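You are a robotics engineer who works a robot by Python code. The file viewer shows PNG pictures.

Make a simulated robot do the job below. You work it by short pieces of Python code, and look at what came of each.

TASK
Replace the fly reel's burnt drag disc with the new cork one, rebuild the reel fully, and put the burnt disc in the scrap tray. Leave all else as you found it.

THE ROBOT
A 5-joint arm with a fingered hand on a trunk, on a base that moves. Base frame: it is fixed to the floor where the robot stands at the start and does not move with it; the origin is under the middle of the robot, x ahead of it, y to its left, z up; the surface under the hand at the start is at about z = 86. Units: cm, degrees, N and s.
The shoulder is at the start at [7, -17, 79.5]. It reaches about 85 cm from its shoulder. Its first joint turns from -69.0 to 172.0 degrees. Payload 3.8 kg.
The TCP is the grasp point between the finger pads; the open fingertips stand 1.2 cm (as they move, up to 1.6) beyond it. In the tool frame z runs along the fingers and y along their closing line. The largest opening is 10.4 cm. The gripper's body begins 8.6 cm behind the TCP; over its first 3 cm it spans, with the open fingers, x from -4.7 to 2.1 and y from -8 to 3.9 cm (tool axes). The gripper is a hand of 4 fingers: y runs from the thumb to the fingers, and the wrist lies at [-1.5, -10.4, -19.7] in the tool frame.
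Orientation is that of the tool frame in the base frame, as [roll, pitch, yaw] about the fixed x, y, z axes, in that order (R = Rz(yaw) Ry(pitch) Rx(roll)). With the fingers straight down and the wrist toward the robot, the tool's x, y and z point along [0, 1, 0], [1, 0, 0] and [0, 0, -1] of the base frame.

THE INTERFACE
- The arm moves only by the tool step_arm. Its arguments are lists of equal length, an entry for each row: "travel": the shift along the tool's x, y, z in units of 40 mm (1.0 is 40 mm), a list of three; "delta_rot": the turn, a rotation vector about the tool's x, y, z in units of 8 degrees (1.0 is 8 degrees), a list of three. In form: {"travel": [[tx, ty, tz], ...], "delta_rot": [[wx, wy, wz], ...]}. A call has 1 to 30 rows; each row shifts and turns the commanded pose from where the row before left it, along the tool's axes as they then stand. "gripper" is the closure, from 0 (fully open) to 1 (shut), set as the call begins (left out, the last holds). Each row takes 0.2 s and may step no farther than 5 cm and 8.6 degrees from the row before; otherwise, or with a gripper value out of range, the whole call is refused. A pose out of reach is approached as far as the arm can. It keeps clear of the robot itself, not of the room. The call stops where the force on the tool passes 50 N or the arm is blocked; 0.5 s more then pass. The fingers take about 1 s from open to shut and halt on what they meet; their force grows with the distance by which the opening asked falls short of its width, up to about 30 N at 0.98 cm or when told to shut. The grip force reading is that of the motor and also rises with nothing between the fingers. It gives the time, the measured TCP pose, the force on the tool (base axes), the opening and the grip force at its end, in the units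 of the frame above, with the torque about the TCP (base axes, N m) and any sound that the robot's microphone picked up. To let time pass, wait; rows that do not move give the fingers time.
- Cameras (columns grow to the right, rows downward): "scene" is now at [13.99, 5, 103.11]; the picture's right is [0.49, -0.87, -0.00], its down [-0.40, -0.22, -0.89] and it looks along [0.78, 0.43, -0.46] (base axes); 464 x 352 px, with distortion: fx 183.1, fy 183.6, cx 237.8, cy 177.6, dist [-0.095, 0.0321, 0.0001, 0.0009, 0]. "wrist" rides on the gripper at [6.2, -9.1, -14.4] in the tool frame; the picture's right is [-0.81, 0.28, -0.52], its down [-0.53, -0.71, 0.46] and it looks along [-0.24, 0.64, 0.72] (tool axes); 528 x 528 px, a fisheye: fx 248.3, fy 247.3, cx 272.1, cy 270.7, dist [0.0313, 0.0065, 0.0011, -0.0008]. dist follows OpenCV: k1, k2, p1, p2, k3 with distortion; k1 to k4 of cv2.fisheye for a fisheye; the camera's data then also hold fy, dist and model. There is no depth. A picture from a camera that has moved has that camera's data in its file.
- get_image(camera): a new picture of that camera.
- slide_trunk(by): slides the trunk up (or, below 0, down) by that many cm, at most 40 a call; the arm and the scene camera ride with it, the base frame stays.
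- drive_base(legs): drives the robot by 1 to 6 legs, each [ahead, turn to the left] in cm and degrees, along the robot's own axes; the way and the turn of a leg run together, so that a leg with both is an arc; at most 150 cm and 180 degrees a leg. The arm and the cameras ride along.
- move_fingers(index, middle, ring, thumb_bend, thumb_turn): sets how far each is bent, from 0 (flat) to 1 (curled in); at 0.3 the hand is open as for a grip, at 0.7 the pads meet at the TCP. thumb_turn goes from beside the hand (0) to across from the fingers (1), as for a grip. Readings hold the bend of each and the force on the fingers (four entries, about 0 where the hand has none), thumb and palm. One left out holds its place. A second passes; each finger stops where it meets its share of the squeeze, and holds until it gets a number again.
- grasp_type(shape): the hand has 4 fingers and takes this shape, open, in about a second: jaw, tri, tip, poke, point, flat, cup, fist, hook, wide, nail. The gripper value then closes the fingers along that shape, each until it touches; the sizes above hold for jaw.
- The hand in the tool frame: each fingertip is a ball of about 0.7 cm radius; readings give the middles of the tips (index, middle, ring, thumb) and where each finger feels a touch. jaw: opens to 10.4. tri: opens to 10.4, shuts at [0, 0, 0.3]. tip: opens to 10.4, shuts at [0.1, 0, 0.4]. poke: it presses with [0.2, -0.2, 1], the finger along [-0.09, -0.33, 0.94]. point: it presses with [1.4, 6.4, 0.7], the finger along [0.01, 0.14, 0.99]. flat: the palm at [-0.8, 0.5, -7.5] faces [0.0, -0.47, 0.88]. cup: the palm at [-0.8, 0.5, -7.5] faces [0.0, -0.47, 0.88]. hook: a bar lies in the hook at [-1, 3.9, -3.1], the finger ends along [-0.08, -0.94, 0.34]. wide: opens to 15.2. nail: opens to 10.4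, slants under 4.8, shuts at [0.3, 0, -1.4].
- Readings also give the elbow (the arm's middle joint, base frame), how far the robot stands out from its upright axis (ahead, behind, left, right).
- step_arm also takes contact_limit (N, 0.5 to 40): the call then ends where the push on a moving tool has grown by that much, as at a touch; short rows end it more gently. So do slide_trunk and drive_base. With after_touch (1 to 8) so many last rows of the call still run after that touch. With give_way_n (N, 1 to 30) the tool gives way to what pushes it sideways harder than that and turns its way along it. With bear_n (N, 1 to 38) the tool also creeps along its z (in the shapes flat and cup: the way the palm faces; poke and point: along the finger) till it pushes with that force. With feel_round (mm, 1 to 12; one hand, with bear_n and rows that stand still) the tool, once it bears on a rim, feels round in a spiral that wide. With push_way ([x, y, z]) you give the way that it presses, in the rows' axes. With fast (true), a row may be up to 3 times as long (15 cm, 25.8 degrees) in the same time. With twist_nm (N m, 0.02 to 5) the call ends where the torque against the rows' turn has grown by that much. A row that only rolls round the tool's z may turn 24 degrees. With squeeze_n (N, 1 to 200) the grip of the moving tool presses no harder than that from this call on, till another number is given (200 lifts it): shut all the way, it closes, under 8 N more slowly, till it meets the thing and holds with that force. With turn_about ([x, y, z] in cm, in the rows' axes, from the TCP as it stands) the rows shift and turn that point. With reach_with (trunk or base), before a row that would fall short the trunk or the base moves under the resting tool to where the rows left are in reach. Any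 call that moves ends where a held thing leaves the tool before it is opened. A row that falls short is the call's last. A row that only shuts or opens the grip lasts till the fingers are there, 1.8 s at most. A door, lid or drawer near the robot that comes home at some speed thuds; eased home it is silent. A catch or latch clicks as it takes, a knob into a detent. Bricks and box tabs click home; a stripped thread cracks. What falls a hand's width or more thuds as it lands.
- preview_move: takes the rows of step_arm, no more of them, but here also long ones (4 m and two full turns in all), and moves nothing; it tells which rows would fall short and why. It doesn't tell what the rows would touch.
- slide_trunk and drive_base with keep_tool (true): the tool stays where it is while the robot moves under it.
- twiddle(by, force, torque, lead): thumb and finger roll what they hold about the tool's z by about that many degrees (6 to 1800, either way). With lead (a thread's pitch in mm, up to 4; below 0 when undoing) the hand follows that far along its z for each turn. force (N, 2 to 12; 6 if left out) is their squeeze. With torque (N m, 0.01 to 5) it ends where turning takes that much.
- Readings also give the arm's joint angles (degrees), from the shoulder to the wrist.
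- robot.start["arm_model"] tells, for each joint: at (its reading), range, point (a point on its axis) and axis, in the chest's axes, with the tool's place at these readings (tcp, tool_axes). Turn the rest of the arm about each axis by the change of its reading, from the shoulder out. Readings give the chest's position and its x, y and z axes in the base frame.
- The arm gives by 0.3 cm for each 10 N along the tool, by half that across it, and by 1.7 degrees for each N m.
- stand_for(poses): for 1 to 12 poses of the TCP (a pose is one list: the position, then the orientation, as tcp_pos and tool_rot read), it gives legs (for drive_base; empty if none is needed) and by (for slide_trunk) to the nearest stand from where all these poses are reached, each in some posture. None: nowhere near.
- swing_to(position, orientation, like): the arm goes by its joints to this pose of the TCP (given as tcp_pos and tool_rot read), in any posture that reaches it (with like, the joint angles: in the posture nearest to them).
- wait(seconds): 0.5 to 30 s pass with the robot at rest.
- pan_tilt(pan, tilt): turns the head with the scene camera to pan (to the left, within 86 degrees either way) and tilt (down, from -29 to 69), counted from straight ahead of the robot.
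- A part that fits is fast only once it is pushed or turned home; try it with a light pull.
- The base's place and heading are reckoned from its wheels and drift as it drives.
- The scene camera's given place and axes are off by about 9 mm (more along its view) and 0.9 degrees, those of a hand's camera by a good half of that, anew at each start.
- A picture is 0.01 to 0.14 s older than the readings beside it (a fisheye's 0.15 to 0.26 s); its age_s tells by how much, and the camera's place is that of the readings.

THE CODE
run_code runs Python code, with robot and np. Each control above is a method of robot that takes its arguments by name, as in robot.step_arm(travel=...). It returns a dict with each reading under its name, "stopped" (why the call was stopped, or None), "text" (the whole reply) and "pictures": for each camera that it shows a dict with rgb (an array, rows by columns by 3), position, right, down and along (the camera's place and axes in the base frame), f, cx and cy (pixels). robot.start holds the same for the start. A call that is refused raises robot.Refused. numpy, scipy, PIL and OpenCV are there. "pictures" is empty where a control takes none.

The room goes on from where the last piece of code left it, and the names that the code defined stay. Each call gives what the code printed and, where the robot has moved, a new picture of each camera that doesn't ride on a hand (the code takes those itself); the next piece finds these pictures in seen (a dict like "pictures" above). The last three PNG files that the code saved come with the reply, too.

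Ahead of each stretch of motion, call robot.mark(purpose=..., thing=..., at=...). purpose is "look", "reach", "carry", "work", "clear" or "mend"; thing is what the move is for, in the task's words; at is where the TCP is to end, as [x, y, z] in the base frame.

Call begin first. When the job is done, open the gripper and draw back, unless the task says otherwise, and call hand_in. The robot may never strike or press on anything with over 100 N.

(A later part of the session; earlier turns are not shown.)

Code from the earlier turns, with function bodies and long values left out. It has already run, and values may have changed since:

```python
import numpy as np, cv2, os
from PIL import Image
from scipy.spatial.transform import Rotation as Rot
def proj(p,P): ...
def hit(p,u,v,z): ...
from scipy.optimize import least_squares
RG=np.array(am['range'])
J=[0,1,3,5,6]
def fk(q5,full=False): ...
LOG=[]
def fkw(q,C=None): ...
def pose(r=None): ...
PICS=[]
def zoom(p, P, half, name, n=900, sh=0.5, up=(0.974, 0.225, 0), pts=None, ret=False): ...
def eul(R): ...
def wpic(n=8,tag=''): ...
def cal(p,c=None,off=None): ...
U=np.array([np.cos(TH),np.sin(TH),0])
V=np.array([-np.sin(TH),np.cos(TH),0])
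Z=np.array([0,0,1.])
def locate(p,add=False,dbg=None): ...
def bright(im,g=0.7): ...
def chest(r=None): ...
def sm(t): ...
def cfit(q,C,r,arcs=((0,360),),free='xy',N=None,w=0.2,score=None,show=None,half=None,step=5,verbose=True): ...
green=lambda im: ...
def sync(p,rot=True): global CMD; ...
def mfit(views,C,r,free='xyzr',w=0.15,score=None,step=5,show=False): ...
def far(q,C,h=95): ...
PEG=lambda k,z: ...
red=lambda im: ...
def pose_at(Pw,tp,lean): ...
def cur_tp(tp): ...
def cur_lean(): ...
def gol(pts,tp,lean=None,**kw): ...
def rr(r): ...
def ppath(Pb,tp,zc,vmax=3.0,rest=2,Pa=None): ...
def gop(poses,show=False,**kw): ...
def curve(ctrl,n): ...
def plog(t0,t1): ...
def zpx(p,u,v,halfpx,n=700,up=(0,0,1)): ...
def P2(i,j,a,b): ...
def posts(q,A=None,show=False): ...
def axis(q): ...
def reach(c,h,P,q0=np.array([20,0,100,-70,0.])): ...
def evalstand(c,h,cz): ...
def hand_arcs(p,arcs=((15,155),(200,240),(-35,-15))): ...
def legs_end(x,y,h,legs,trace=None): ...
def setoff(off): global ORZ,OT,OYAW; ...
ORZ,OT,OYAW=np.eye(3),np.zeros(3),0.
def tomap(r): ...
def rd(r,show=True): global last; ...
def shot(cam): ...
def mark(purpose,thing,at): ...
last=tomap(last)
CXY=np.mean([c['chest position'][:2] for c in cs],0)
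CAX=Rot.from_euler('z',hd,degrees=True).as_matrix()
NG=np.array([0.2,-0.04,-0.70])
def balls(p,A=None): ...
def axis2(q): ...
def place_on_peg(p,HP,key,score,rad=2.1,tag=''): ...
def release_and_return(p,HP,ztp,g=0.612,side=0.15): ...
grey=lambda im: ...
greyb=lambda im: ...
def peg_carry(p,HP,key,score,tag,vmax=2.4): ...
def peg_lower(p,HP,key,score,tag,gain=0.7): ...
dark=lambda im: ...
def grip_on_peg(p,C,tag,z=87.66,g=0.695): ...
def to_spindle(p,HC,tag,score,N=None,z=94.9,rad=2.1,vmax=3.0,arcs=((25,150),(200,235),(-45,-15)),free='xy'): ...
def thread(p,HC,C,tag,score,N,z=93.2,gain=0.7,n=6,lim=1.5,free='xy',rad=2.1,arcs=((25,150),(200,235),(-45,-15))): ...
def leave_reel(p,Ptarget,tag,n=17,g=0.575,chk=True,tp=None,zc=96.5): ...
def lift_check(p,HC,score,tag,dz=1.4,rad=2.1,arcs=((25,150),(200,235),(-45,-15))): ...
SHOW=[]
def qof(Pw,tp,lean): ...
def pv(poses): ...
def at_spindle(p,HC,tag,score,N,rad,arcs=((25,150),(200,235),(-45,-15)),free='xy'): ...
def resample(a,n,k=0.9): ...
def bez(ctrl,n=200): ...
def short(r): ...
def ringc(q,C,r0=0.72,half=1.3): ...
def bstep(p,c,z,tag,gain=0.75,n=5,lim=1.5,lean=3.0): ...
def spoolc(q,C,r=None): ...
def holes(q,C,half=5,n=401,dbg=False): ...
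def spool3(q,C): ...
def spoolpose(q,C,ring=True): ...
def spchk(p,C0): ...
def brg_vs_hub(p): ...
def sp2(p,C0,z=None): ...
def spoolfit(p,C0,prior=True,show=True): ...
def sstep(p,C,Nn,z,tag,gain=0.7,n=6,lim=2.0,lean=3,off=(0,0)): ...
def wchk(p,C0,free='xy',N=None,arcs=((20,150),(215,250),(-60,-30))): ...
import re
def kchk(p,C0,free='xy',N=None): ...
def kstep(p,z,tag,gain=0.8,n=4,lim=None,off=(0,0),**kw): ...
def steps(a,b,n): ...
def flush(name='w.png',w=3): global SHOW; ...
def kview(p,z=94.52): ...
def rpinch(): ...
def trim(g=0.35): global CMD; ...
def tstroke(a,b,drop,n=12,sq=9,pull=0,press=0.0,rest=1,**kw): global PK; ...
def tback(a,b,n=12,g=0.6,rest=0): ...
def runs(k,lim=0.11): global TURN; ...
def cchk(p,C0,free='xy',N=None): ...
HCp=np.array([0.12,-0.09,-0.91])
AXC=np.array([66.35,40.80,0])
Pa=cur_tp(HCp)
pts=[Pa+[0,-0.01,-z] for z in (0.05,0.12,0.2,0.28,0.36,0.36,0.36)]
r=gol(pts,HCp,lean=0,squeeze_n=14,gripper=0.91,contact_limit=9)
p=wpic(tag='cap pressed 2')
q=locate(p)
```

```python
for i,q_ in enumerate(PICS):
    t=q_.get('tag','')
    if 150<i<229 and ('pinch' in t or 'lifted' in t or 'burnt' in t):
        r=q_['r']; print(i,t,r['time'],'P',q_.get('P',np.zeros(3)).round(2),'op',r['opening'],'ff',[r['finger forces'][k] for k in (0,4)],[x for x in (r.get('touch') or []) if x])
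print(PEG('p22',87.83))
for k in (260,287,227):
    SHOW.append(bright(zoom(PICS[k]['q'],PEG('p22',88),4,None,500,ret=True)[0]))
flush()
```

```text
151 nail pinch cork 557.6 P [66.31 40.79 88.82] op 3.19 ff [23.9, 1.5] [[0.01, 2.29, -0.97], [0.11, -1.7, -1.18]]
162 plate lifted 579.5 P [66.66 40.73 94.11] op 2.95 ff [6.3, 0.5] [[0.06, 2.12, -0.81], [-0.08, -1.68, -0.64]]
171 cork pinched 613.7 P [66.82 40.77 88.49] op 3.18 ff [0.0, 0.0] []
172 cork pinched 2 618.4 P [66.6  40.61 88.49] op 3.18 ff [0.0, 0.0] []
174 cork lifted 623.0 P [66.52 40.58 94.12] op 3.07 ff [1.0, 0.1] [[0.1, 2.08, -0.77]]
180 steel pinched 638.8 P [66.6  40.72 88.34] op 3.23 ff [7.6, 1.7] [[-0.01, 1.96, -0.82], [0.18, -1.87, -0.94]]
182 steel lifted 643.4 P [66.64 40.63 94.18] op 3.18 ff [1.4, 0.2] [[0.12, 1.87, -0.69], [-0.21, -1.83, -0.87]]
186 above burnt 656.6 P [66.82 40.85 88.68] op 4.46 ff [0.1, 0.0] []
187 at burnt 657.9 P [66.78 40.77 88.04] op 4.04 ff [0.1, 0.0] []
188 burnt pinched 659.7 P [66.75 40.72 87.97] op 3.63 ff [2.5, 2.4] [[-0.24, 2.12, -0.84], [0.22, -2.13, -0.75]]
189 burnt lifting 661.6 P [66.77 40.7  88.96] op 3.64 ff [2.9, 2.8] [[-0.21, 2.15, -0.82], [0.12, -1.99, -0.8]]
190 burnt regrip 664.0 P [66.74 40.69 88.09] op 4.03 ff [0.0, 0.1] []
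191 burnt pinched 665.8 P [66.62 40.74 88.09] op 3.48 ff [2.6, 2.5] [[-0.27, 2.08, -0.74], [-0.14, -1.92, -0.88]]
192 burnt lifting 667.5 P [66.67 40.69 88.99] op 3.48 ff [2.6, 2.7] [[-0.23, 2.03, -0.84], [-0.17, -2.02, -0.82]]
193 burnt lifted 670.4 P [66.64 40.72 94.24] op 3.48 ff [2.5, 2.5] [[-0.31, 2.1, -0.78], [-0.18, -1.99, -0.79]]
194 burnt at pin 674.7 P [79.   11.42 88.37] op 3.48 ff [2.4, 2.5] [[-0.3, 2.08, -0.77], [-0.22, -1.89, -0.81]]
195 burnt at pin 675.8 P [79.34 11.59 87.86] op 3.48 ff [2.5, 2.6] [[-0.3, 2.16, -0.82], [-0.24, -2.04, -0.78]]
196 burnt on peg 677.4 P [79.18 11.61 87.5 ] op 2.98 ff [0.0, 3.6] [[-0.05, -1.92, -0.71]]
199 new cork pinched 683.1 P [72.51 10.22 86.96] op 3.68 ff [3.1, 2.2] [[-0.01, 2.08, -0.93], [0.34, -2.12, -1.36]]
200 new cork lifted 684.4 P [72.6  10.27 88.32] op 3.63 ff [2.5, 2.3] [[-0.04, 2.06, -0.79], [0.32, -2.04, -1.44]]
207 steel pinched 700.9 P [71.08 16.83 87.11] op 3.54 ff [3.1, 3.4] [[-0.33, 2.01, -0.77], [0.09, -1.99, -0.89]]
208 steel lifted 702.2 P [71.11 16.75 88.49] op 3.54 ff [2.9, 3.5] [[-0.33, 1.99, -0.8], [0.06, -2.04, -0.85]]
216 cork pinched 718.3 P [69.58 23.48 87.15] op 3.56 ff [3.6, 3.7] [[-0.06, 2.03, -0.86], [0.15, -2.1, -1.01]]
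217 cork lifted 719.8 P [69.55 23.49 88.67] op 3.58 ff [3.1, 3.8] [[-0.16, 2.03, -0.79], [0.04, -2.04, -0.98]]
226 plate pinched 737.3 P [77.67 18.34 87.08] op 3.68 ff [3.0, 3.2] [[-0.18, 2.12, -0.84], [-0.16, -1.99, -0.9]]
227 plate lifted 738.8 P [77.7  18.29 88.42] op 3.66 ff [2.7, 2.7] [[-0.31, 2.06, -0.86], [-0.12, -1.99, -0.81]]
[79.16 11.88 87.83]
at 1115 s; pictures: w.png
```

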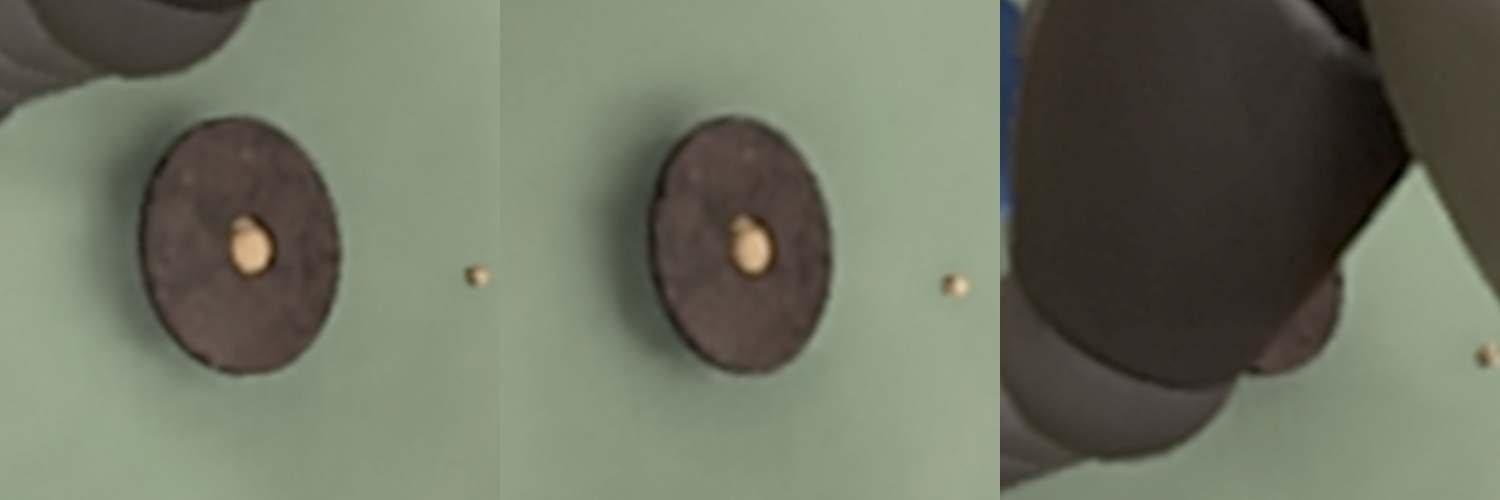

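```python
SHOW.clear()
BD,br=mfit([(PICS[k]['q'],far(PICS[k]['q'],PEG('p22',88.05),100)[1]) for k in (260,287,263)],PEG('p22',88.05),2.08,score=dark,w=0.35)
mark('clear','red cap',np.r_[AXC[:2],95.5])
Pa=cur_tp(NG)
r=gol([Pa+[0,0,z] for z in (0.3,0.58,0.7,0.7)],NG,lean=0); rr(r)
Pa=cur_tp(NG)
r=gol([Pa,Pa,Pa+[0,0,0.05]],NG,lean=0,gripper=0.575,squeeze_n=10); rr(r); print([l for l in r['text'].split('\n') if 'heard' in l])
pc=wpic(tag='cap released'); qc=locate(pc); A=axis2(qc)
cfit(qc,np.r_[66.34,40.82,94.9],1.0,arcs=hand_arcs(pc,((25,75),(-110,-25))),free='z',score=red,w=0.3,step=5)
SHOW.append(bright(zoom(qc,np.r_[A[:2],93],7,None,500,ret=True)[0]))
mark('reach','burnt drag disc',np.r_[BD[:2],87.1])
sync(pc); Pa=cur_tp(NG); Pm=np.r_[Pa[:2],95.3]; Pb=np.r_[BD[:2],89.2]; d=(Pb-Pm)*[1,1,0]
a=np.vstack([np.linspace(Pa,Pm,10),bez([Pm,Pm+[0,0,1.3],Pm+0.12*d+[0,0,1.2],Pm+0.45*d+[0,0,-1.5],Pm+0.85*d+[0,0,-3.5],Pb+[0,0,2],Pb])])
pts=resample(a,19)+[Pb]*2
print([(round(float(np.linalg.norm((P-AXC)[:2])),1),round(float(P[2]),1)) for P in pts],min(qof(P,NG,0)[3] for P in pts))
r=gol(pts,NG,lean=0); rr(r); short(r)
p=wpic(tag='over burnt disc'); q=locate(p)
C,r_,N=cfit(q,BD,br,arcs=hand_arcs(p,((25,150),(200,235),(-60,-15))),free='xy',score=dark,w=0.3,show=True,half=4); flush()
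```

```text
mfit [79.23 11.91 87.99] r 2.097 inl 119/120 rms 0.019
1115.6 [66.46, 40.78, 94.14] [0.9, -3.2, 3.1] None [0.0, 0.05, -0.03] op 1.49 gf 13.5 [11.4, 0.0, 0.0, 0.0, 12.1, 0.1] [0.43, 1.43, -1.3] [0.27, -1.74, -1.51] [[0.16, 1.06, -0.82], None, None, [0.09, -1.11, -0.63]] [0.73, 1.0, 1.0, 0.5, 1.0]
1117.3 [66.52, 40.91, 94.06] [-0.2, -0.3, -0.2] None [-0.05, 0.03, 0.0] op 4.28 gf 0.0 [0.1, 0.0, 0.0, 0.1, 0.0, 0.0] [0.13, 2.9, -1.32] [0.14, -2.99, -1.52] None [0.62, 0.93, 0.95, 0.41, 1.0]
[]
pic 295 cap released tool [66.52 41.01 94.14] [-179.88   -0.06  146.57] cmd [66.52 40.82 94.01] [180.     0.   146.62]
loc n 8 rms 0.10 tool [66.55 40.88 93.96] [179.95   0.02 146.64] -cmd [ 0.03  0.06 -0.06] -read [ 0.03 -0.03 -0.1 ] -cam [ 0.03 -0.13 -0.18] sd [0.02 0.02 0.01]
axis [66.32 40.79  0.  ] L 4.18
circle [66.34 40.82 94.95] r 1.000 tilt [0. 0.] inl 24/27 rms 0.026
[(0.2, 95.1), (0.3, 95.8), (1.5, 96.0), (3.1, 95.9), (5.0, 95.6), (7.2, 95.3), (9.5, 94.9), (11.9, 94.5), (14.4, 94.0), (17.0, 93.6), (19.5, 93.1), (21.9, 92.6), (24.2, 92.1), (26.3, 91.7), (28.2, 91.2), (29.8, 90.7), (30.9, 90.2), (31.5, 89.6), (31.6, 89.2), (31.6, 89.2), (31.6, 89.2)] -82.93433971498308
1121.6 [79.35, 11.73, 88.58] [0.0, -0.6, -0.2] [0.13, -0.44, -0.09] [-0.02, -0.01, 0.01] op 4.28 gf 0.1 [0.0, 0.1, 0.0, 0.0, 0.1, 0.1] [0.13, 2.9, -1.32] [0.14, -2.99, -1.52] None [0.62, 0.93, 0.95, 0.41, 1.0]
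pic 296 over burnt disc tool [79.24 11.63 88.56] [179.82  -0.08  87.25] cmd [79.26 11.71 88.5 ] [-180.      0.     87.28]
loc n 5 rms 0.11 tool [79.23 11.58 88.51] [179.95   0.05  87.33] -cmd [-0.03 -0.12  0.01] -read [-0.12 -0.15 -0.07] -cam [-0.01 -0.05 -0.04] sd [0.02 0.03 0.02]
circle [79.19 11.92 87.99] r 2.097 tilt [0. 0.] inl 33/41 rms 0.024
at 1122 s; pictures: scene, w.png
```

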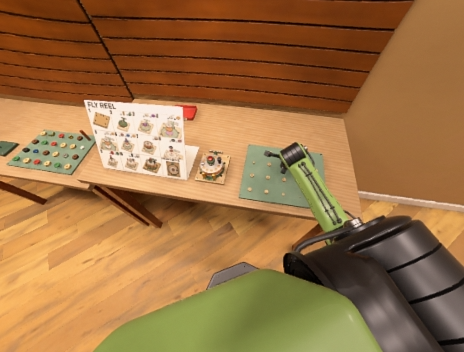

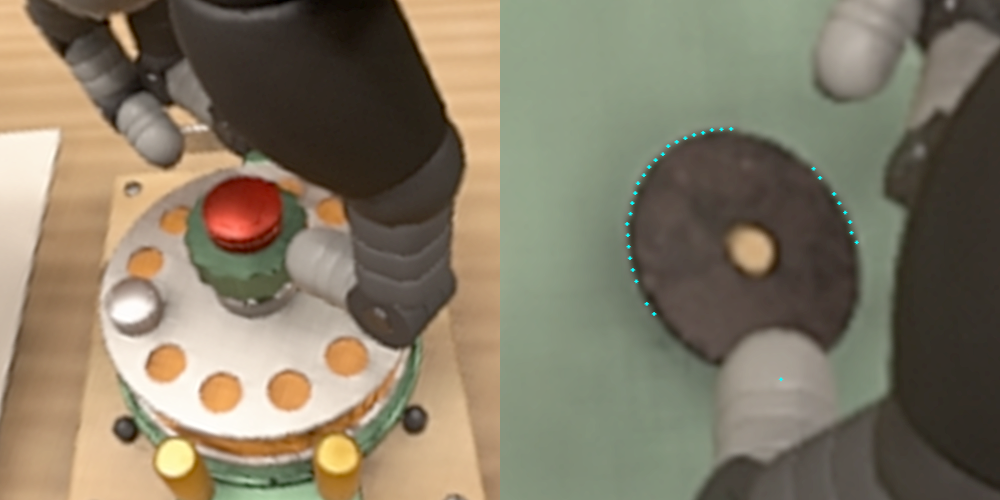

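```python
print(robot.start['arm_model'])
print(last['text'])
print(ORZ,OT,OYAW,CXY,CAX)
qq=PICS[233]['q']
for n,(u,v) in dict(sheetBR=(322,268),footRR=(563,270),strutB=(497,205),footRL=(500,205),strutFront=(385,205),trayR=(668,222),trayRb=(658,234),trayL=(558,157)).items():
    P=hit(qq,u/2,v/2,86.1); print(n,P.round(1),(P@U).round(1),(P@V).round(1))
im=cv2.resize(bright(PICS[233]['rgb'][0:200,100:380]),None,fx=4,fy=4,interpolation=cv2.INTER_CUBIC); Image.fromarray(im).save('a.png')
s=shot('scene'); Image.fromarray(cv2.resize(s['rgb'],None,fx=3,fy=3,interpolation=cv2.INTER_CUBIC)).save('b.png')
```

```text
{'at': [126.99, -17.72, 0.0, 16.38, 0.0, -106.37, 17.72], 'range': [[-66.0, 170.0], [-23.0, 147.0], [0.0, 0.0], [2.0, 144.0], [0.0, 0.0], [-115.0, 115.0], [-172.0, 172.0]], 'point': [[7.0, -10.04, 0.01], [7.0, -16.95, 0.01], [14.75, -13.85, 5.84], [31.05, -6.62, 21.83], [38.48, -3.71, 27.07], [49.28, 1.91, 42.01], [52.59, 1.91, 37.62]], 'axis': [[0.0, -1.0, 0.0001], [0.6016, 0.0, -0.7988], [0.0, 0.0, 0.0], [0.2431, -0.9525, 0.1832], [0.0, 0.0, 0.0], [0.2431, -0.9525, 0.1832], [0.6018, 0.0, -0.7987]], 'slides': [False, False, False, False, False, False, False], 'tcp': [59.72, 3.41, 22.29], 'tool_axes': [[0.0, 1.0, 0.0], [1.0, 0.0, 0.0], [0.0, 0.0, -1.0]]}
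time: 1121.6
tcp_pos: [79.49, 11.14, 88.58]
tool_rot: [179.8, -0.2, 87.2]
contact_force: [0.0, -0.6, -0.2]
mean force: [0.13, -0.44, -0.09]
torque: [-0.02, -0.01, 0.01]
opening: 4.28
gripper_force: 0.1
shape: nail
bend: [0.62, 0.93, 0.95, 0.41, 1.0]
finger forces: [0.0, 0.1, 0.0, 0.0, 0.1, 0.1]
fingertips: [[0.13, 2.9, -1.32], [-0.9, -0.41, -4.7], [-2.53, -0.66, -5.63], [0.14, -2.99, -1.52]]
joint angles: [2.4, 28.2, 0.0, 101.6, 0.0, -78.9, 51.5]
elbow: [49.35, -10.39, 104.78]
joints allow a turn about the tool's z of: [0.0, 0.0]
trunk travel left (down, up): [-79.7, 14.3]
robot x, y, heading: [18.51, 6.31, 43.5]
stands out: [53.2, 27.2, 30.9, 43.8]
chest position: [18.51, 5.89, 134.4]
chest axes: [[0.7252, 0.6886, 0.0], [-0.6886, 0.7252, 0.0002], [0.0002, -0.0001, 1.0]]
head pan, tilt: [-20.1, 58.1]
[[ 1. -0.  0.]
 [ 0.  1.  0.]
 [ 0.  0.  1.]] [-0.13  0.54  0.  ] 0.03573488304350869 [18.4   6.45] [[ 0.72 -0.69  0.  ]
 [ 0.69  0.72  0.  ]
 [ 0.    0.    1.  ]]
sheetBR [57.5 49.2 86.1] 67.0 35.4
footRR [76.  53.3 86.1] 85.9 35.2
strutB [74.  62.2 86.1] 85.8 44.4
footRL [74.3 62.4 86.1] 86.2 44.5
strutFront [63.1 57.9 86.1] 74.3 42.6
trayR [110.3  77.   86.1] 124.5 50.9
trayRb [101.7  69.8  86.1] 114.5 45.7
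trayL [94.1 85.9 86.1] 110.7 63.1
at 1122 s; pictures: a.png, b.png
```

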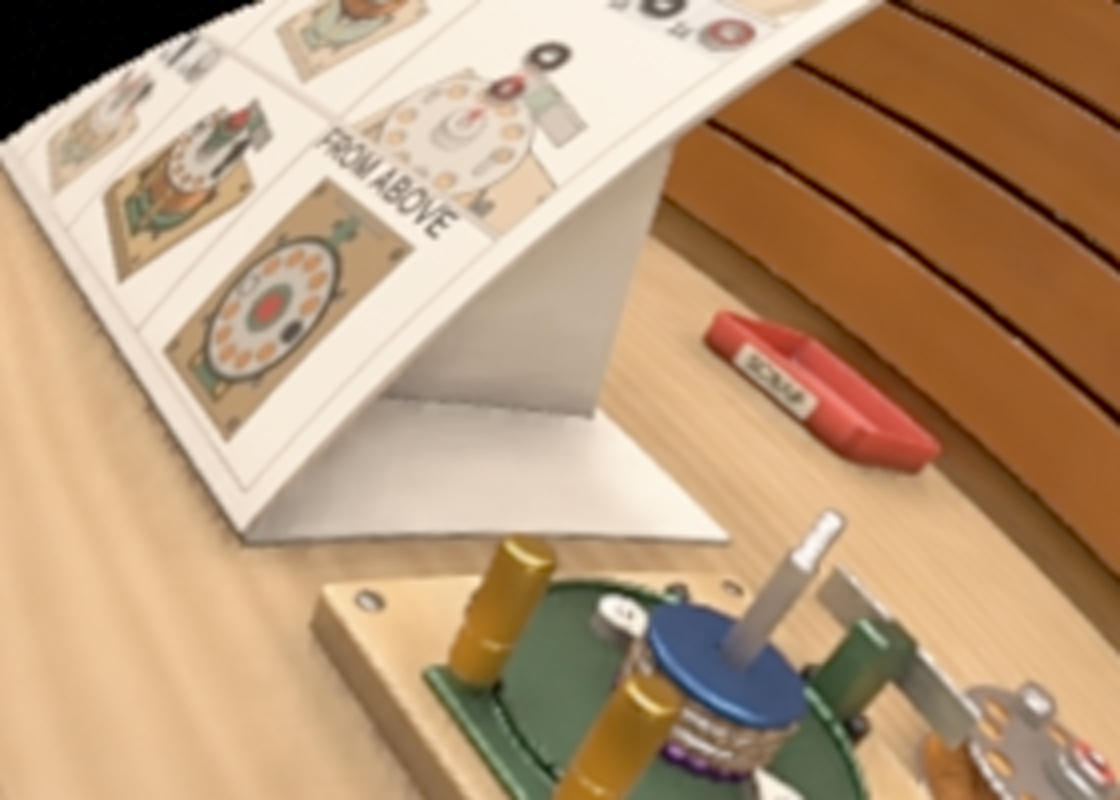

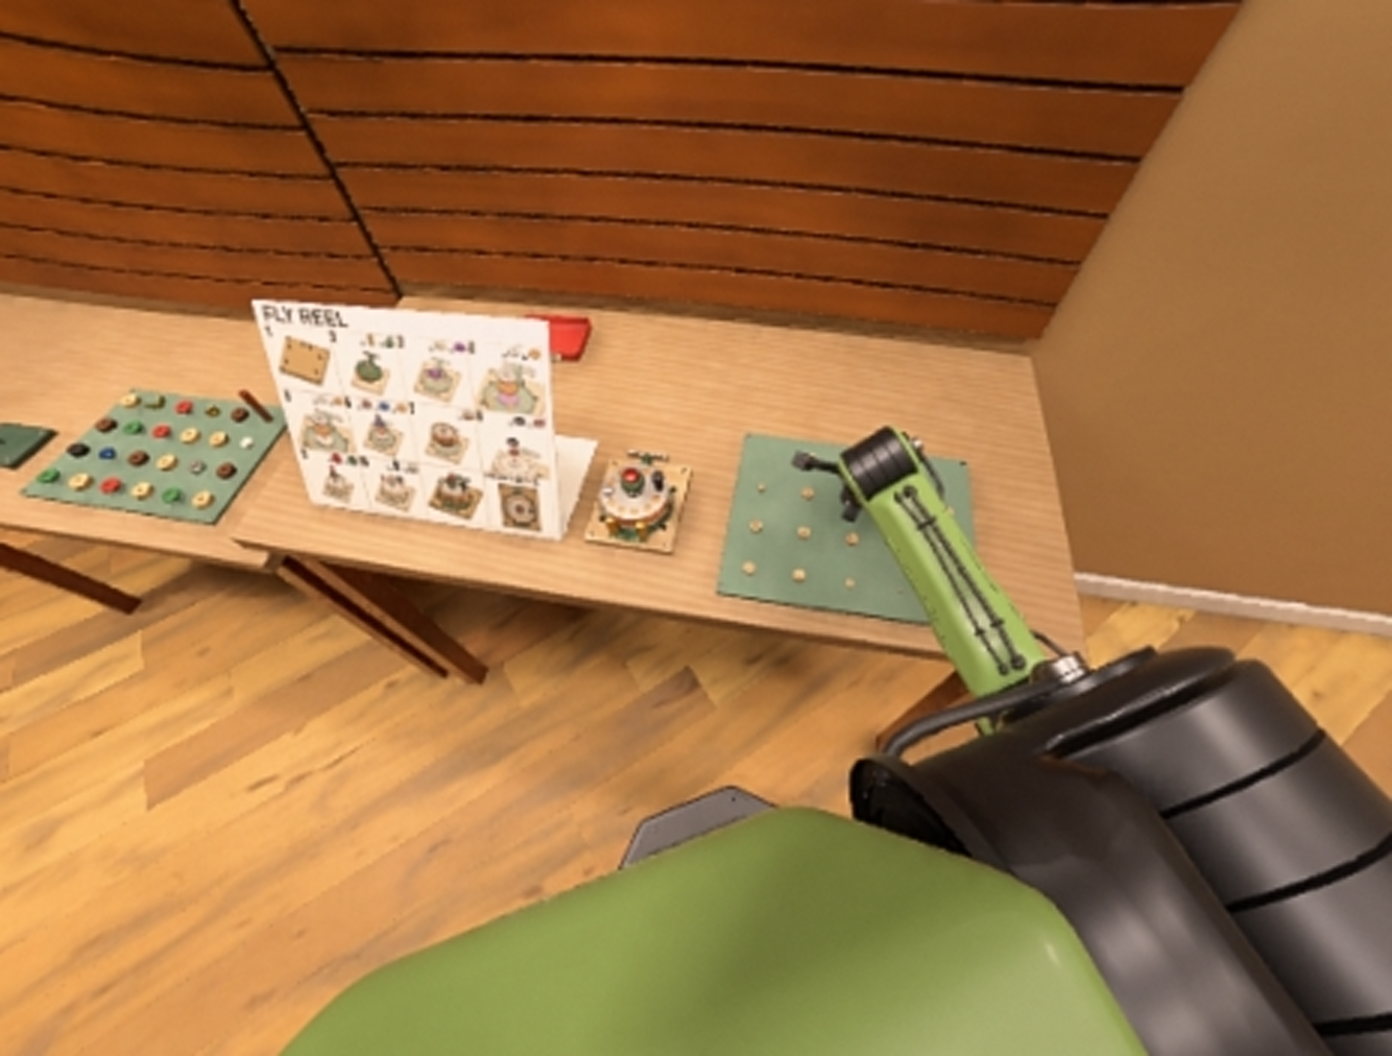

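```python
def W(u,v,z): return u*U+v*V+z*Z
def drect(P,O,a,b):
    d=P-O; la=np.linalg.norm(a); lb=np.linalg.norm(b); s=np.clip(d@a/la**2,0,1); t=np.clip(d@b/lb**2,0,1)
    return np.linalg.norm(d-s[:,None]*a-t[:,None]*b,axis=1)
SH=(W(67,35.3,86),W(12.7,0,26.4),W(0,45,0)); STR=(W(85.8,44.4,86),W(-7.5,0,23.5),W(0,27,0))
def body(q,c,h):
    Rc=Rot.from_euler('z',h,degrees=True).as_matrix(); P,R,pts=fk(q,True); P=c+Rc@P; R=Rc@R; pts=[c+Rc@x for x in pts]
    seg=lambda a,b,n:np.linspace(a,b,n)
    T=lambda *x:P+R@np.array(x,float)
    pp=np.vstack([seg(pts[1],pts[2],8),seg(pts[2],pts[3],10),seg(pts[3],T(-1.5,-2,-10),5),[T(6.2,-9.1,-14.4),T(3,-9.5,-16)],[T(0,-5.5,-2.8),T(0,-6,-7),T(-1,4.5,-4),T(-1,3,-8),T(0,0,-0.8)]])
    rad=np.r_[[6]*8,[4.5]*10,[4.5]*5,2.5,2.5,1.2,2,2.8,3.5,2.2]
    return P,R,pp,rad
def clear(q,c,h):
    P,R,pp,rad=body(q,c,h)
    d1=(np.minimum(drect(pp,*SH),drect(pp,*STR))-rad).min()
    on=(pp@U>58.8-rad); d2=np.where(on,pp[:,2]-88.5-rad,99)[:-1].min(); d3=(117-pp@U-rad).min()
    d4=(np.linalg.norm(pp-np.r_[AXC[:2],90],axis=1)-7-rad).min()
    return d1,d2,d3,d4
DP=np.array([0.15,0,-0.8])
def solve(c,h,G,q0=None):
    def f(q):
        P,R,pp,rad=body(q,c,h); d=clear(q,c,h); tilt=np.degrees(np.arccos(-R[2,2]))
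        return np.r_[5*(P+R@DP-G),tilt*0.05,max(0,5-d[0]),2*max(0,0.8-d[1]),max(0,2-d[2]),max(0,25-q[2])*0.2,max(0,-5-q[1])*0.3]
    r=least_squares(f,np.array([50,15,40,-40,10.]) if q0 is None else q0,bounds=(RG[J,0],RG[J,1]))
    P,R,_,_=body(r.x,c,h)
    return r.x,np.linalg.norm(P+R@DP-G),np.degrees(np.arccos(-R[2,2])),clear(r.x,c,h),R
G=W(107,49.5,89.8)
for legs in ([[17,0]],[[20,15]],[[22,25]],[[26,35]],[[20,0]],[[24,15]],[[28,25]],[[32,35]]):
    x,y,h=legs_end(18.4,6.45,43.6,legs); 
    for cz in (134.4,125,116):
        qq,e,t,d,R=solve(np.r_[x,y,cz],h,G)
        print(legs,'u %.1f v %.1f'%(np.r_[x,y,0]@U,np.r_[x,y,0]@V),cz,qq.round(0),'e %.1f tilt %.0f'%(e,t),np.round(d,1))
```

```text
[[17, 0]] u 34.0 v 11.0 134.4 [ 54.  -8.  12.   2. -18.] e 4.3 tilt 33 [3.9 1.2 8.4 9.2]
[[17, 0]] u 34.0 v 11.0 125 [ 58.  -6.  18. -12.  47.] e 0.3 tilt 47 [6.3 0.5 3.3 5.8]
[[17, 0]] u 34.0 v 11.0 116 [ 68.  -7.  24. -41.  13.] e 0.0 tilt 19 [5.5 0.7 3.1 4.1]
[[20, 15]] u 35.0 v 14.6 134.4 [ 40.  10.  39. -25.  44.] e 0.0 tilt 31 [4.  0.6 3.  8. ]
[[20, 15]] u 35.0 v 14.6 125 [ 43.  10.  58. -52.  21.] e 0.0 tilt 15 [4.6 0.8 3.1 0.2]
[[20, 15]] u 35.0 v 14.6 116 [ 55.  10.  58. -72.  12.] e 0.0 tilt 5 [ 4.9  1.6  2.9 -3.4]
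[[22, 25]] u 35.2 v 17.2 134.4 [ 27.  23.  59. -36.  53.] e 0.0 tilt 26 [4.4 0.6 3.1 5.5]
[[22, 25]] u 35.2 v 17.2 125 [ 33.  24.  73. -62.  34.] e 0.0 tilt 13 [ 4.7  0.9  3.2 -1.7]
[[22, 25]] u 35.2 v 17.2 116 [ 46.  24.  72. -84.  28.] e 0.0 tilt 3 [ 5.   1.8  2.7 -4.9]
[[26, 35]] u 36.4 v 21.4 134.4 [ 57.  32.  14. -73.  65.] e 0.1 tilt 21 [ 3.   0.1  2.  21.3]
[[26, 35]] u 36.4 v 21.4 125 [ 19.  40.  85. -78.  58.] e 0.0 tilt 10 [ 4.9  1.1  3.3 -0.1]
[[26, 35]] u 36.4 v 21.4 116 [ 30.  41.  89. -97.  56.] e 0.0 tilt 7 [ 4.9  0.9  3.2 -3.8]
[[20, 0]] u 36.5 v 12.5 134.4 [ 53.  -8.  13.   1. -19.] e 1.8 tilt 32 [3.7 0.2 6.6 9.9]
[[20, 0]] u 36.5 v 12.5 125 [ 60.  -7.  25. -36.   9.] e 0.0 tilt 15 [4.8 0.9 3.  8.4]
[[20, 0]] u 36.5 v 12.5 116 [ 71.  -8.  25. -55.   6.] e 0.0 tilt 8 [5.  1.7 2.8 5.3]
[[24, 15]] u 38.1 v 17.1 134.4 [ 32.  10.  57. -38.  32.] e 0.0 tilt 21 [4.3 0.7 3.  5.3]
[[24, 15]] u 38.1 v 17.1 125 [ 40.  10.  68. -65.  17.] e 0.0 tilt 8 [ 4.8  1.4  2.9 -1.3]
[[24, 15]] u 38.1 v 17.1 116 [ 51.  10.  69. -83.  11.] e 0.0 tilt 0 [ 5.   1.7  2.7 -4.1]
[[28, 25]] u 39.6 v 21.3 134.4 [ 18.  24.  77. -50.  37.] e 0.0 tilt 14 [4.8 0.8 3.2 3.8]
[[28, 25]] u 39.6 v 21.3 125 [ 31.  25.  81. -84.  36.] e 0.0 tilt 0 [ 5.2  1.7  2.6 -1.3]
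[[28, 25]] u 39.6 v 21.3 116 [  42.   26.   83. -102.   45.] e 0.0 tilt 6 [ 4.3  0.7  2.4 -3.3]
[[32, 35]] u 40.3 v 25.8 134.4 [ 54.  32.  18. -92.  90.] e 0.1 tilt 24 [ 3.5  0.5  1.6 22.6]
[[32, 35]] u 40.3 v 25.8 125 [ 13.  41.  95. -94.  70.] e 0.0 tilt 7 [5.  1.4 3.3 1.2]
[[32, 35]] u 40.3 v 25.8 116 [ 12.  49. 109. -97.  70.] e 0.0 tilt 18 [ 4.9  0.4  3.9 -1.6]
at 1122 s; pictures: none, as the robot has not moved
```

```python
LEAN=0
p=grip_on_peg(p,C,'burnt disc',z=87.80)
if min(last['finger forces'][0],last['finger forces'][4])>1.0:
    mark('carry','burnt drag disc',W(107,49.5,89))
    p,HC,N=lift_check(p,np.array([0.15,-0.02,-0.88]),dark,'burnt disc',dz=1.6)
flush()
```

```text
1122.9 [79.23, 11.71, 87.11] [-0.6, -1.0, 0.3] [0.28, -0.22, 0.24] [0.01, -0.02, 0.02] op 4.1 gf 0.1 [0.0, 0.0, 0.1, 0.0, 0.0, 0.0] [0.15, 2.76, -1.31] [0.11, -2.81, -1.48] None [0.65, 0.93, 0.95, 0.42, 1.0]
pic 297 at burnt disc tool [79.14 11.82 87.05] [-179.8     0.15   88.74] cmd [79.23 11.69 87.1 ] [-180.      0.     88.85]
loc n 4 rms 0.07 tool [79.12 11.62 87.1 ] [-179.8     0.35   88.77] -cmd [-0.11 -0.07 -0.  ] -read [-0.11 -0.09 -0.01] -cam [-0.02 -0.2   0.05] sd [0.02 0.03 0.02]
 ball d,e,z 2.70 -0.14 88.40 | ball d,e,z -2.87 -0.18 88.59 | tp d,e,z -0.10 -0.09 87.80
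1124.2 [79.28, 11.87, 87.19] [-0.5, -0.5, 0.0] None [0.01, 0.01, 0.0] op 3.63 gf 2.7 [3.0, 0.0, 0.0, 0.0, 3.2, 0.1] [0.21, 2.6, -1.42] [0.12, -2.56, -1.47] [[-0.08, 2.16, -0.89], None, None, [-0.14, -2.01, -0.84]] [0.67, 0.97, 0.98, 0.46, 1.0]
pic 298 burnt disc pinched tool [79.2  11.76 87.22] [179.79  -0.08  89.27] cmd [79.19 11.68 87.13] [-180.      0.     88.83]
loc n 4 rms 0.09 tool [79.23 11.69 87.11] [179.75   0.13  89.26] -cmd [ 0.04  0.01 -0.02] -read [-0.05 -0.18 -0.08] -cam [ 0.03 -0.07 -0.11] sd [0.02 0.03 0.02]
 ball d,e,z 2.64 -0.02 88.54 | ball d,e,z -2.52 -0.11 88.57 | tp d,e,z 0.00 -0.03 87.81
1125.5 [79.23, 11.75, 88.61] [0.5, 0.5, -0.6] [-0.34, 0.06, 0.12] [0.0, 0.02, -0.01] op 3.63 gf 3.0 [2.9, 0.1, 0.1, 0.1, 2.8, 0.0] [0.21, 2.6, -1.42] [0.21, -2.59, -1.56] [[-0.18, 2.1, -0.76], None, None, [-0.26, -1.96, -0.68]] [0.67, 0.97, 0.98, 0.46, 1.0]
None
pic 299 burnt disc lifted tool [79.2  11.66 88.69] [179.91  -0.26  86.98] cmd [79.22 11.69 88.71] [-180.      0.     87.04]
loc n 5 rms 0.10 tool [79.18 11.62 88.65] [179.99  -0.07  86.99] -cmd [-0.04 -0.07 -0.07] -read [-0.05 -0.13  0.04] -cam [-0.01 -0.04 -0.04] sd [0.02 0.03 0.02]
circle [79.07 11.89 89.53] r 2.100 tilt [-0.7  6. ] inl 33/38 rms 0.017
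circle [79.07 11.9  89.53] r 2.100 tilt [-0.4  5.9] inl 34/38 rms 0.020
in tool [ 0.28 -0.13 -0.88] [  6.   -0.7 -57. ]
at 1126 s; pictures: scene, w.png
```

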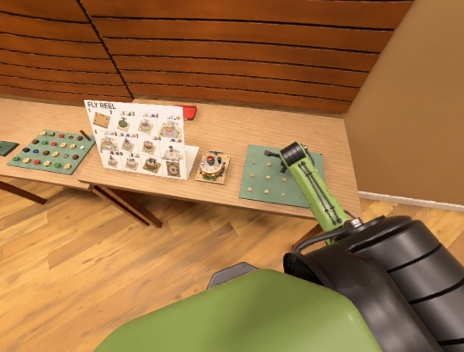

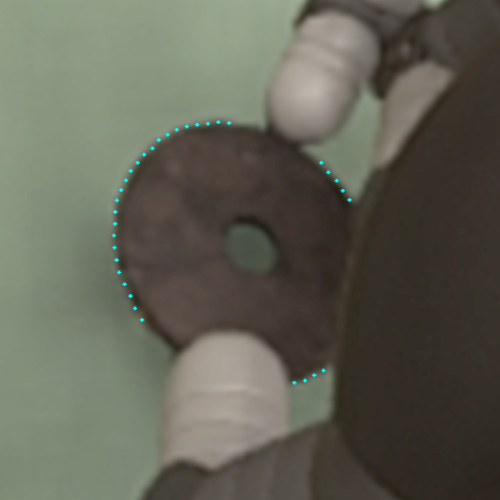

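```python
DP=np.array([0.2,-0.05,-0.8])
Ppre=np.array([84.5,11.5,93.0]); qpre=qof(Ppre,DP,0); print(qpre.round(1))
G=W(107.3,49.5,89.5)
for legs in ([[20,15]],[[21,18]],[[22,20]],[[22,22]]):
    tr=[]; x,y,h=legs_end(18.4,6.45,43.6,legs,tr)
    cl=np.array([clear(qpre,np.r_[a,b,134.4],c) for a,b,c in tr]).min(0)
    c=np.r_[x,y,134.4]; qq,e,t,d,R=solve(c,h,G); P0=body(qpre,c,h)[0]
    cl2=np.array([clear(qpre+(qq-qpre)*f,c,h) for f in np.linspace(0,1,15)]).min(0)
    print(legs,'u %.1f v %.1f'%(c@U,c@V),'drive',cl.round(1),'hand uv',round(P0@U,1),round(P0@V,1),qq.round(0),'e %.1f tilt %.0f'%(e,t),np.round(d,1),'joint path',cl2.round(1),eul(R))
```

```text
[ 12.3  30.2  94.8 -85.4  54.7]
[[20, 15]] u 35.0 v 14.6 drive [12.2  4.9  9.1 12.5] hand uv 100.9 22.2 [ 42.  10.  36. -25.  49.] e 0.0 tilt 32 [3.9 0.6 2.6 8.7] joint path [3.9 0.3 1.9 7.7] [170.09 -30.88 110.58]
[[21, 18]] u 35.4 v 15.7 drive [ 9.4  4.9  9.1 10.9] hand uv 100.8 26.6 [ 37.  14.  46. -31.  49.] e 0.0 tilt 29 [4.1 0.6 2.6 7.1] joint path [4.1 0.6 2.4 6.8] [169.76 -27.7  111.51]
[[22, 20]] u 35.9 v 16.6 drive [ 7.7  4.9  8.9 10. ] hand uv 100.9 29.8 [ 33.  16.  53. -36.  50.] e 0.0 tilt 27 [4.2 0.6 2.6 6.1] joint path [4.2 0.6 2.6 6. ] [169.51 -24.77 112.53]
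[[22, 22]] u 35.6 v 16.8 drive [5.8 4.9 9.7 9.2] hand uv 100.1 32.3 [ 31.  19.  55. -36.  53.] e 0.0 tilt 27 [4.2 0.6 2.6 5.9] joint path [4.2 0.6 2.6 5.8] [169.38 -25.14 111.49]
at 1126 s; pictures: none, as the robot has not moved
```

```python
mark('carry','burnt drag disc',G)
sync(p); Pa=cur_tp(DP)
pts=curve([Pa,Pa+[0,0,2.5],Ppre],7)
r=gol(pts,DP,lean=0); rr(r)
if not short(r) and r['opening']>3.4:
    r=rd(robot.drive_base(legs=[[21,17]]),True)
p=wpic(tag='after drive to tray'); 
Image.fromarray(cv2.resize(bright(p['rgb']),None,fx=2,fy=2,interpolation=cv2.INTER_CUBIC)).save('a.png')
```

```text
1127.4 [84.7, 11.48, 92.4] [-0.7, -0.6, -0.1] None [0.01, -0.01, 0.0] op 3.63 gf 3.4 [3.4, 0.1, 0.0, 0.0, 3.3, 0.0] [0.21, 2.6, -1.42] [0.05, -2.58, -1.5] [[-0.27, 2.07, -0.8], None, None, [-0.35, -1.98, -0.7]] [0.67, 0.97, 0.98, 0.46, 1.0]
time: 1129.4
tcp_pos: [93.41, 47.11, 92.42]
tool_rot: [-179.8, 0.0, 95.2]
contact_force: [0.2, 0.1, -0.4]
torque: [-0.01, 0.05, 0.0]
opening: 3.63
gripper_force: 3.0
shape: nail
bend: [0.67, 0.97, 0.98, 0.47, 1.0]
finger forces: [3.1, 0.0, 0.0, 0.0, 3.0, 0.0]
fingertips: [[0.21, 2.6, -1.42], [-0.86, -0.38, -5.3], [-2.44, -0.56, -5.92], [0.05, -2.58, -1.5]]
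touch: [[-0.36, 2.09, -0.84], -, -, [-0.3, -2.04, -0.68]]
joint angles: [12.9, 30.1, 0.0, 94.4, 0.0, -85.7, 54.6]
elbow: [69.34, 20.35, 106.37]
trunk travel left (down, up): [-79.7, 14.3]
robot x, y, heading: [31.4, 22.6, 60.7]
stands out: [56.0, 27.2, 30.9, 47.9]
chest position: [31.51, 22.74, 134.38]
chest axes: [[0.487, 0.8734, -0.0009], [-0.8734, 0.487, 0.0], [0.0004, 0.0008, 1.0]]
head pan, tilt: [-20.1, 58.1]
pic 300 after drive to tray tool [93.11 47.74 92.42] [-179.86    0.05   95.23] cmd [84.51 11.29 92.2 ] [180.    -0.    78.11]
at 1129 s; pictures: scene, a.png
```

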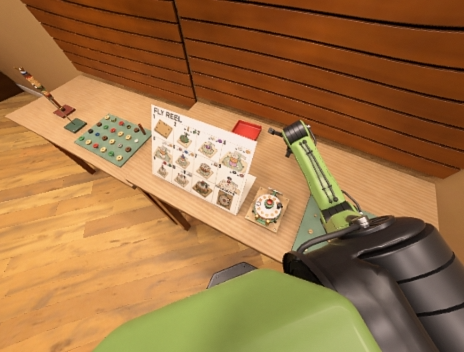

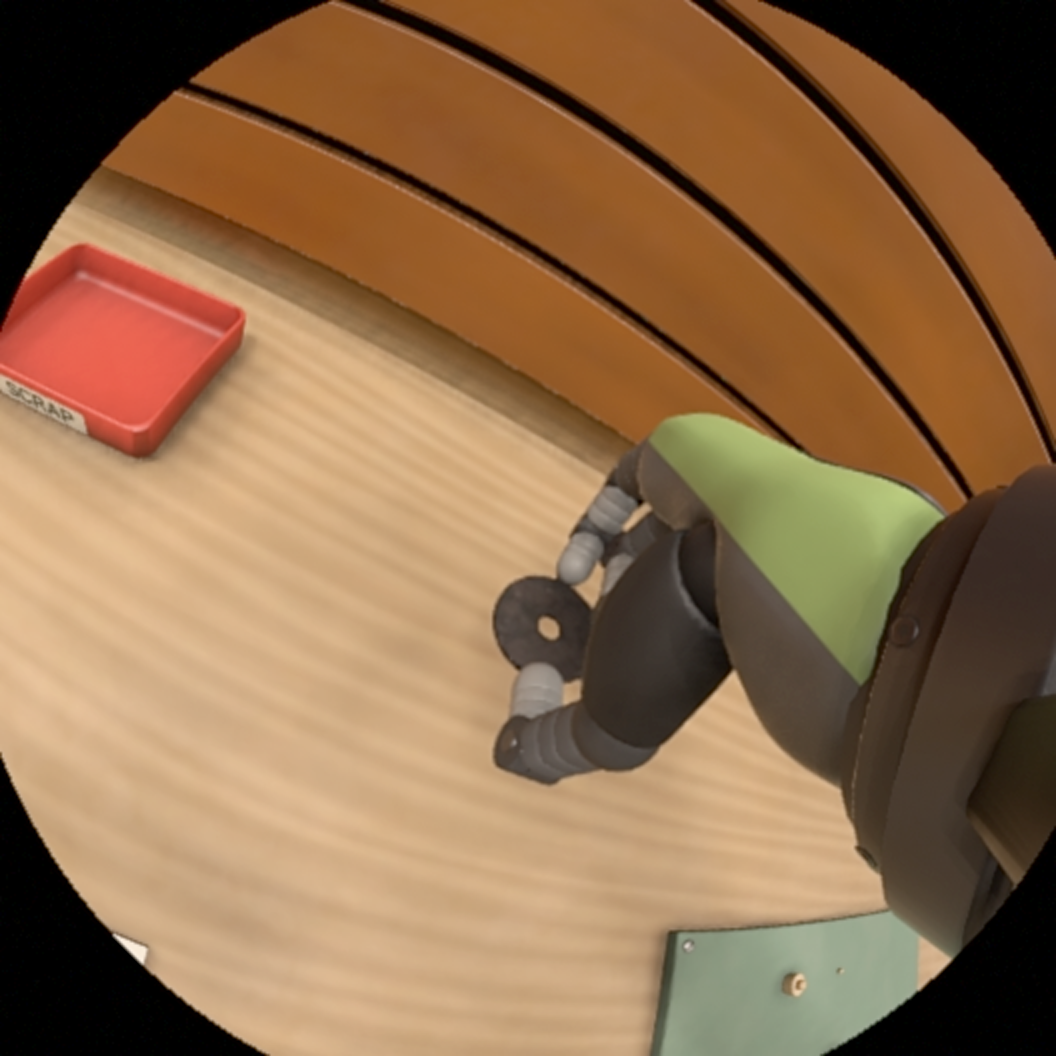

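```python
CXY=np.array(last['chest position'][:2])+[-0.0,0.0]; hd=np.degrees(np.arctan2(last['chest axes'][0][1],last['chest axes'][0][0])); CAX=Rot.from_euler('z',hd,degrees=True).as_matrix(); print(CXY,hd)
qn=np.array(last['joint angles'])[J]; Pf,Rf=fkw(qn); print('fk',Pf,eul(Rf),'read',last['tcp_pos'],last['tool_rot'])
q=cal(p)
def uvz(P): return np.round([P@U,P@V,P[2]],1)
for n,(u,v,z) in dict(FRb=(143,457,86.15),FRt=(137,430,88.4),BRt=(246,309,88.4),BRb=(243,343,86.15),BLt=(80,242,88.4),floorBL=(80,274,86.4),floorBR=(222,333,86.4),foot=(149,948,86.2),matscrew=(688,945,87.0),matcorner=(674,932,87),benchback=(430,370,86.15),benchback2=(80,208,86.15)).items():
    print(n,uvz(hit(q,u/2-0.25,v/2-0.25,z)))
q287=PICS[287]['q']; 
s=shot('scene'); im=cv2.resize(s['rgb'][90:240,190:340],None,fx=7,fy=7,interpolation=cv2.INTER_CUBIC)
for P in (W(79.7,35.3,112.4),W(67,35.3,86),W(85.9,35.2,86.1),np.r_[AXC[:2],95.2],W(102.9,44.8,88.4),W(112.6,44.8,88.4),W(112.6,57.4,88.4)):
    u,v=proj(s,P); cv2.circle(im,(int((u-190+0.5)*7),int((v-90+0.5)*7)),4,(0,255,255),1)
Image.fromarray(im).save('b.png')
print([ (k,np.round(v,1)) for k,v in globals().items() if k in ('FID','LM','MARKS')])
```

```text
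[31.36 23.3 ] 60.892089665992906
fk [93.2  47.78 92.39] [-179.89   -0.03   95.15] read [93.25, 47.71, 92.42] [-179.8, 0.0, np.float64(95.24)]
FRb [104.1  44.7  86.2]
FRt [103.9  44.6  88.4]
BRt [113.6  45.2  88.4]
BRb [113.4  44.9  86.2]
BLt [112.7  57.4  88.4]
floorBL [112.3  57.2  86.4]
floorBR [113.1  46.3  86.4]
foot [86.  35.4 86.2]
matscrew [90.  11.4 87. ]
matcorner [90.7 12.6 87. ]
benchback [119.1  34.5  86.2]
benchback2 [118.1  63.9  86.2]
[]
at 1129 s; pictures: b.png
```

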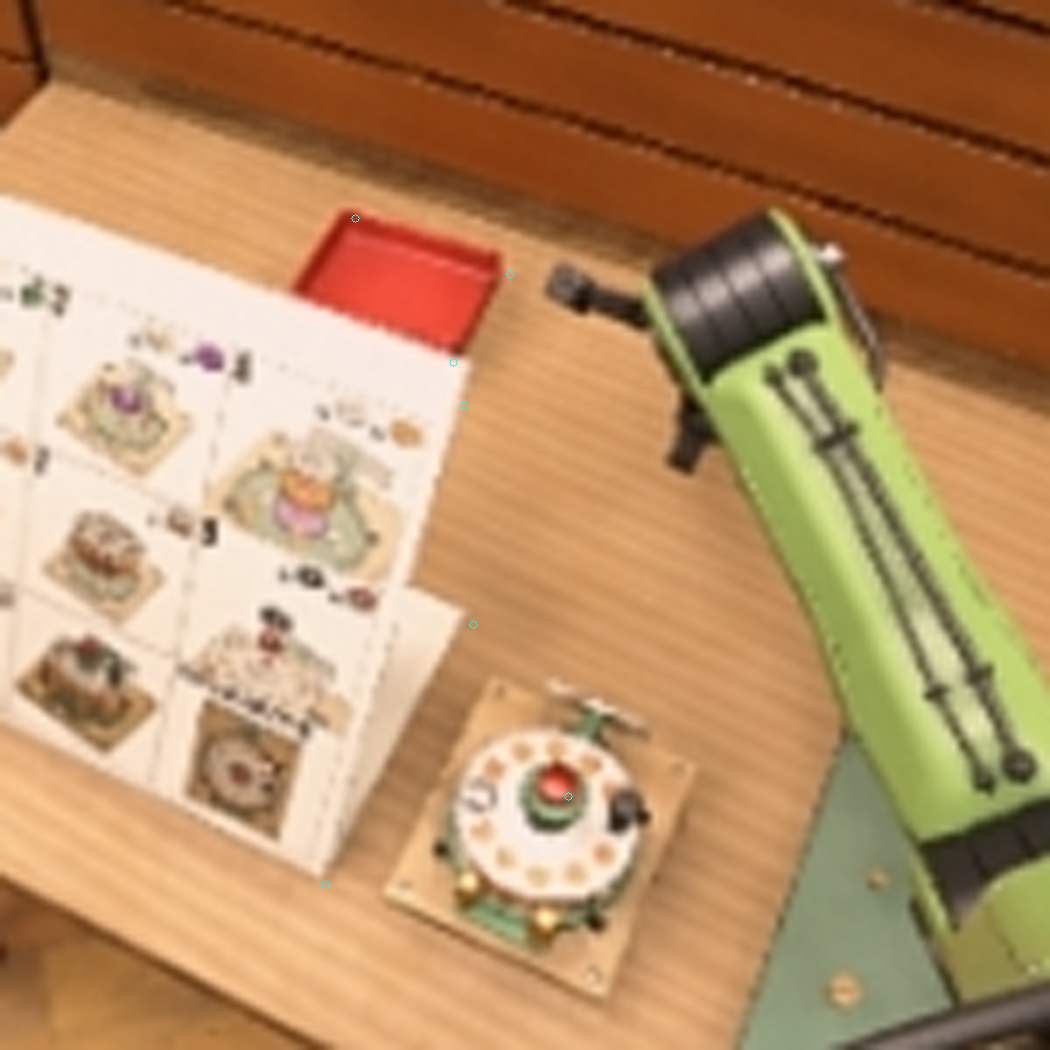

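```python
SH=(W(67,35.3,86),W(14.3,0,29.7),W(0,45,0))
cc=chest()[0]; CMD=(np.array(last['tcp_pos']),Rf)
G=W(107.8,49.3,89.3)
qG,e,t,d,R=solve(cc,hd,G); print(qG.round(1),e,t,np.round(d,1),eul(R))
P_,R_,pp,rad=body(qG,cc,hd); print([ (uvz(x).tolist(),r_) for x,r_ in zip(pp[-7:],rad[-7:])])
def solve_near(Gp,q0):
    def f(q):
        P,R=fkw(q); return np.r_[5*(P+R@DP-Gp),0.05*(q-q0)]
    return least_squares(f,q0,bounds=(RG[J,0],RG[J,1])).x
qM=solve_near(G+[0,0,3.6],qG)
Qs=bez([qn,qn+0.5*(qM-qn),qM,qM,qG],200)
Pp=np.array([fkw(x)[0]+fkw(x)[1]@DP for x in Qs]); s=np.r_[0,np.cumsum(np.linalg.norm(np.diff(Pp,axis=0),axis=1)+1e-6)]
n=17; x=np.arange(1,n+1)/n; ss=(0.9*sm(x)+0.1*x)*s[-1]; Qr=[np.array([np.interp(v_,s,Qs[:,i]) for i in range(5)]) for v_ in ss]
for x in Qr: P_,R_=fkw(x); print(uvz(P_+R_@DP),x.round(0),np.round(clear(x,cc,hd),1))
poses=[fkw(x) for x in Qr]; print(pv(poses))
```

```text
[ 38.3  13.3  43.8 -32.8  48.9] 0.03598582429167928 27.864374721226763 [4.1 0.6 2.  7.6] [171.95 -26.77 109.78]
[([97.0, 47.8, 102.9], np.float64(2.5)), ([96.9, 44.2, 102.8], np.float64(2.5)), ([102.3, 47.9, 90.3], np.float64(1.2)), ([101.4, 45.9, 94.0], np.float64(2.0)), ([112.2, 47.0, 92.2], np.float64(2.8)), ([110.3, 45.1, 95.5], np.float64(3.5)), ([107.9, 49.1, 89.2], np.float64(2.2))]
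[101.6  26.6  93.1] [ 13.  30.  94. -85.  55.] [ 9.4  5.   8.2 11.1]
[102.   27.3  92.9] [ 14.  29.  92. -83.  54.] [ 9.5  4.8  7.8 10.9]
[102.6  28.4  92.7] [ 15.  29.  91. -81.  54.] [ 9.6  4.6  7.3 10.6]
[103.3  29.7  92.5] [ 16.  28.  88. -78.  54.] [ 9.8  4.3  6.6 10.1]
[104.   31.3  92.2] [ 18.  26.  85. -74.  53.] [9.8 4.  5.8 9.6]
[104.8  33.1  92. ] [ 20.  25.  82. -70.  53.] [9.7 3.8 5.1 9.1]
[105.5  35.   91.8] [ 22.  24.  79. -66.  52.] [9.4 3.6 4.4 8.6]
[106.2  37.1  91.7] [ 24.  22.  75. -62.  52.] [9.  3.5 3.7 8. ]
[106.8  39.3  91.7] [ 26.  21.  71. -57.  51.] [8.3 3.3 3.1 7.4]
[107.2  41.5  91.7] [ 28.  19.  68. -53.  50.] [7.7 3.3 2.7 7. ]
[107.5  43.5  91.8] [ 30.  18.  64. -48.  50.] [6.9 3.2 2.4 6.8]
[107.7  45.5  91.9] [ 32.  17.  60. -44.  49.] [6.1 3.2 2.2 6.7]
[107.9  47.3  91.9] [ 34.  15.  57. -40.  49.] [5.3 3.1 2.1 6.7]
[107.9  48.7  91.6] [ 36.  14.  52. -37.  49.] [4.5 2.6 2.  7. ]
[107.9  49.3  90.5] [ 37.  14.  48. -34.  49.] [4.2 1.7 2.  7.3]
[107.8  49.3  89.7] [ 38.  13.  45. -33.  49.] [4.1 1.  2.  7.5]
[107.8  49.3  89.3] [ 38.  13.  44. -33.  49.] [4.1 0.6 2.  7.6]
every row is in reach
at 1129 s; pictures: scene
```

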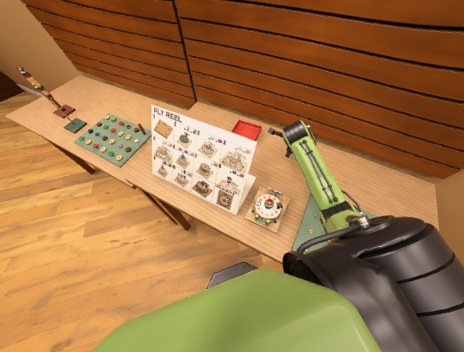

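```python
G=W(108.2,49.5,89.7); qG=solve_near(G,qG); qM=solve_near(G+[0,0,3.2],qG)
Qs=bez([qn,qn+0.5*(qM-qn),qM,qM,qG],200)
Pp=np.array([fkw(x)[0]+fkw(x)[1]@DP for x in Qs]); s=np.r_[0,np.cumsum(np.linalg.norm(np.diff(Pp,axis=0),axis=1)+1e-6)]
n=17; x=np.arange(1,n+1)/n; ss=(0.9*sm(x)+0.1*x)*s[-1]; Qr=[np.array([np.interp(v_,s,Qs[:,i]) for i in range(5)]) for v_ in ss]
print(np.array([clear(x,cc,hd) for x in Qr]).min(0))
poses=[fkw(x) for x in Qr]
mark('carry','burnt drag disc',poses[-1][0])
r=gop(poses+[poses[-1]]*2); rr(r); short(r); print(r['joint angles'],qG.round(1),uvz(pose()[0]+pose()[1]@DP))
p=wpic(tag='burnt disc over tray')
Image.fromarray(cv2.resize(bright(p['rgb']),None,fx=2,fy=2,interpolation=cv2.INTER_CUBIC)).save('a.png')
```

```text
[4.01 0.95 1.63 6.82]
1133.3 [94.48, 72.23, 89.0] [0.6, -0.9, 0.0] [-0.52, -0.04, -0.32] [-0.02, 0.01, 0.0] op 3.59 gf 3.1 [3.0, 0.0, 0.0, 0.0, 3.0, 0.1] [0.21, 2.6, -1.42] [0.05, -2.58, -1.5] [[-0.33, 2.17, -0.76], None, None, [-0.27, -2.04, -0.7]] [0.67, 0.97, 0.98, 0.47, 1.0]
[38.8, 13.3, 0.0, 43.2, 0.0, -32.0, 49.0] [ 39.1  13.3  42.8 -32.   49. ] [107.9  49.5  89.8]
pic 301 burnt disc over tray tool [94.47 72.25 88.82] [171.47 -27.21 110.06] cmd [94.77 72.3  88.91] [171.48 -27.23 109.85]
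at 1133 s; pictures: scene, a.png
```

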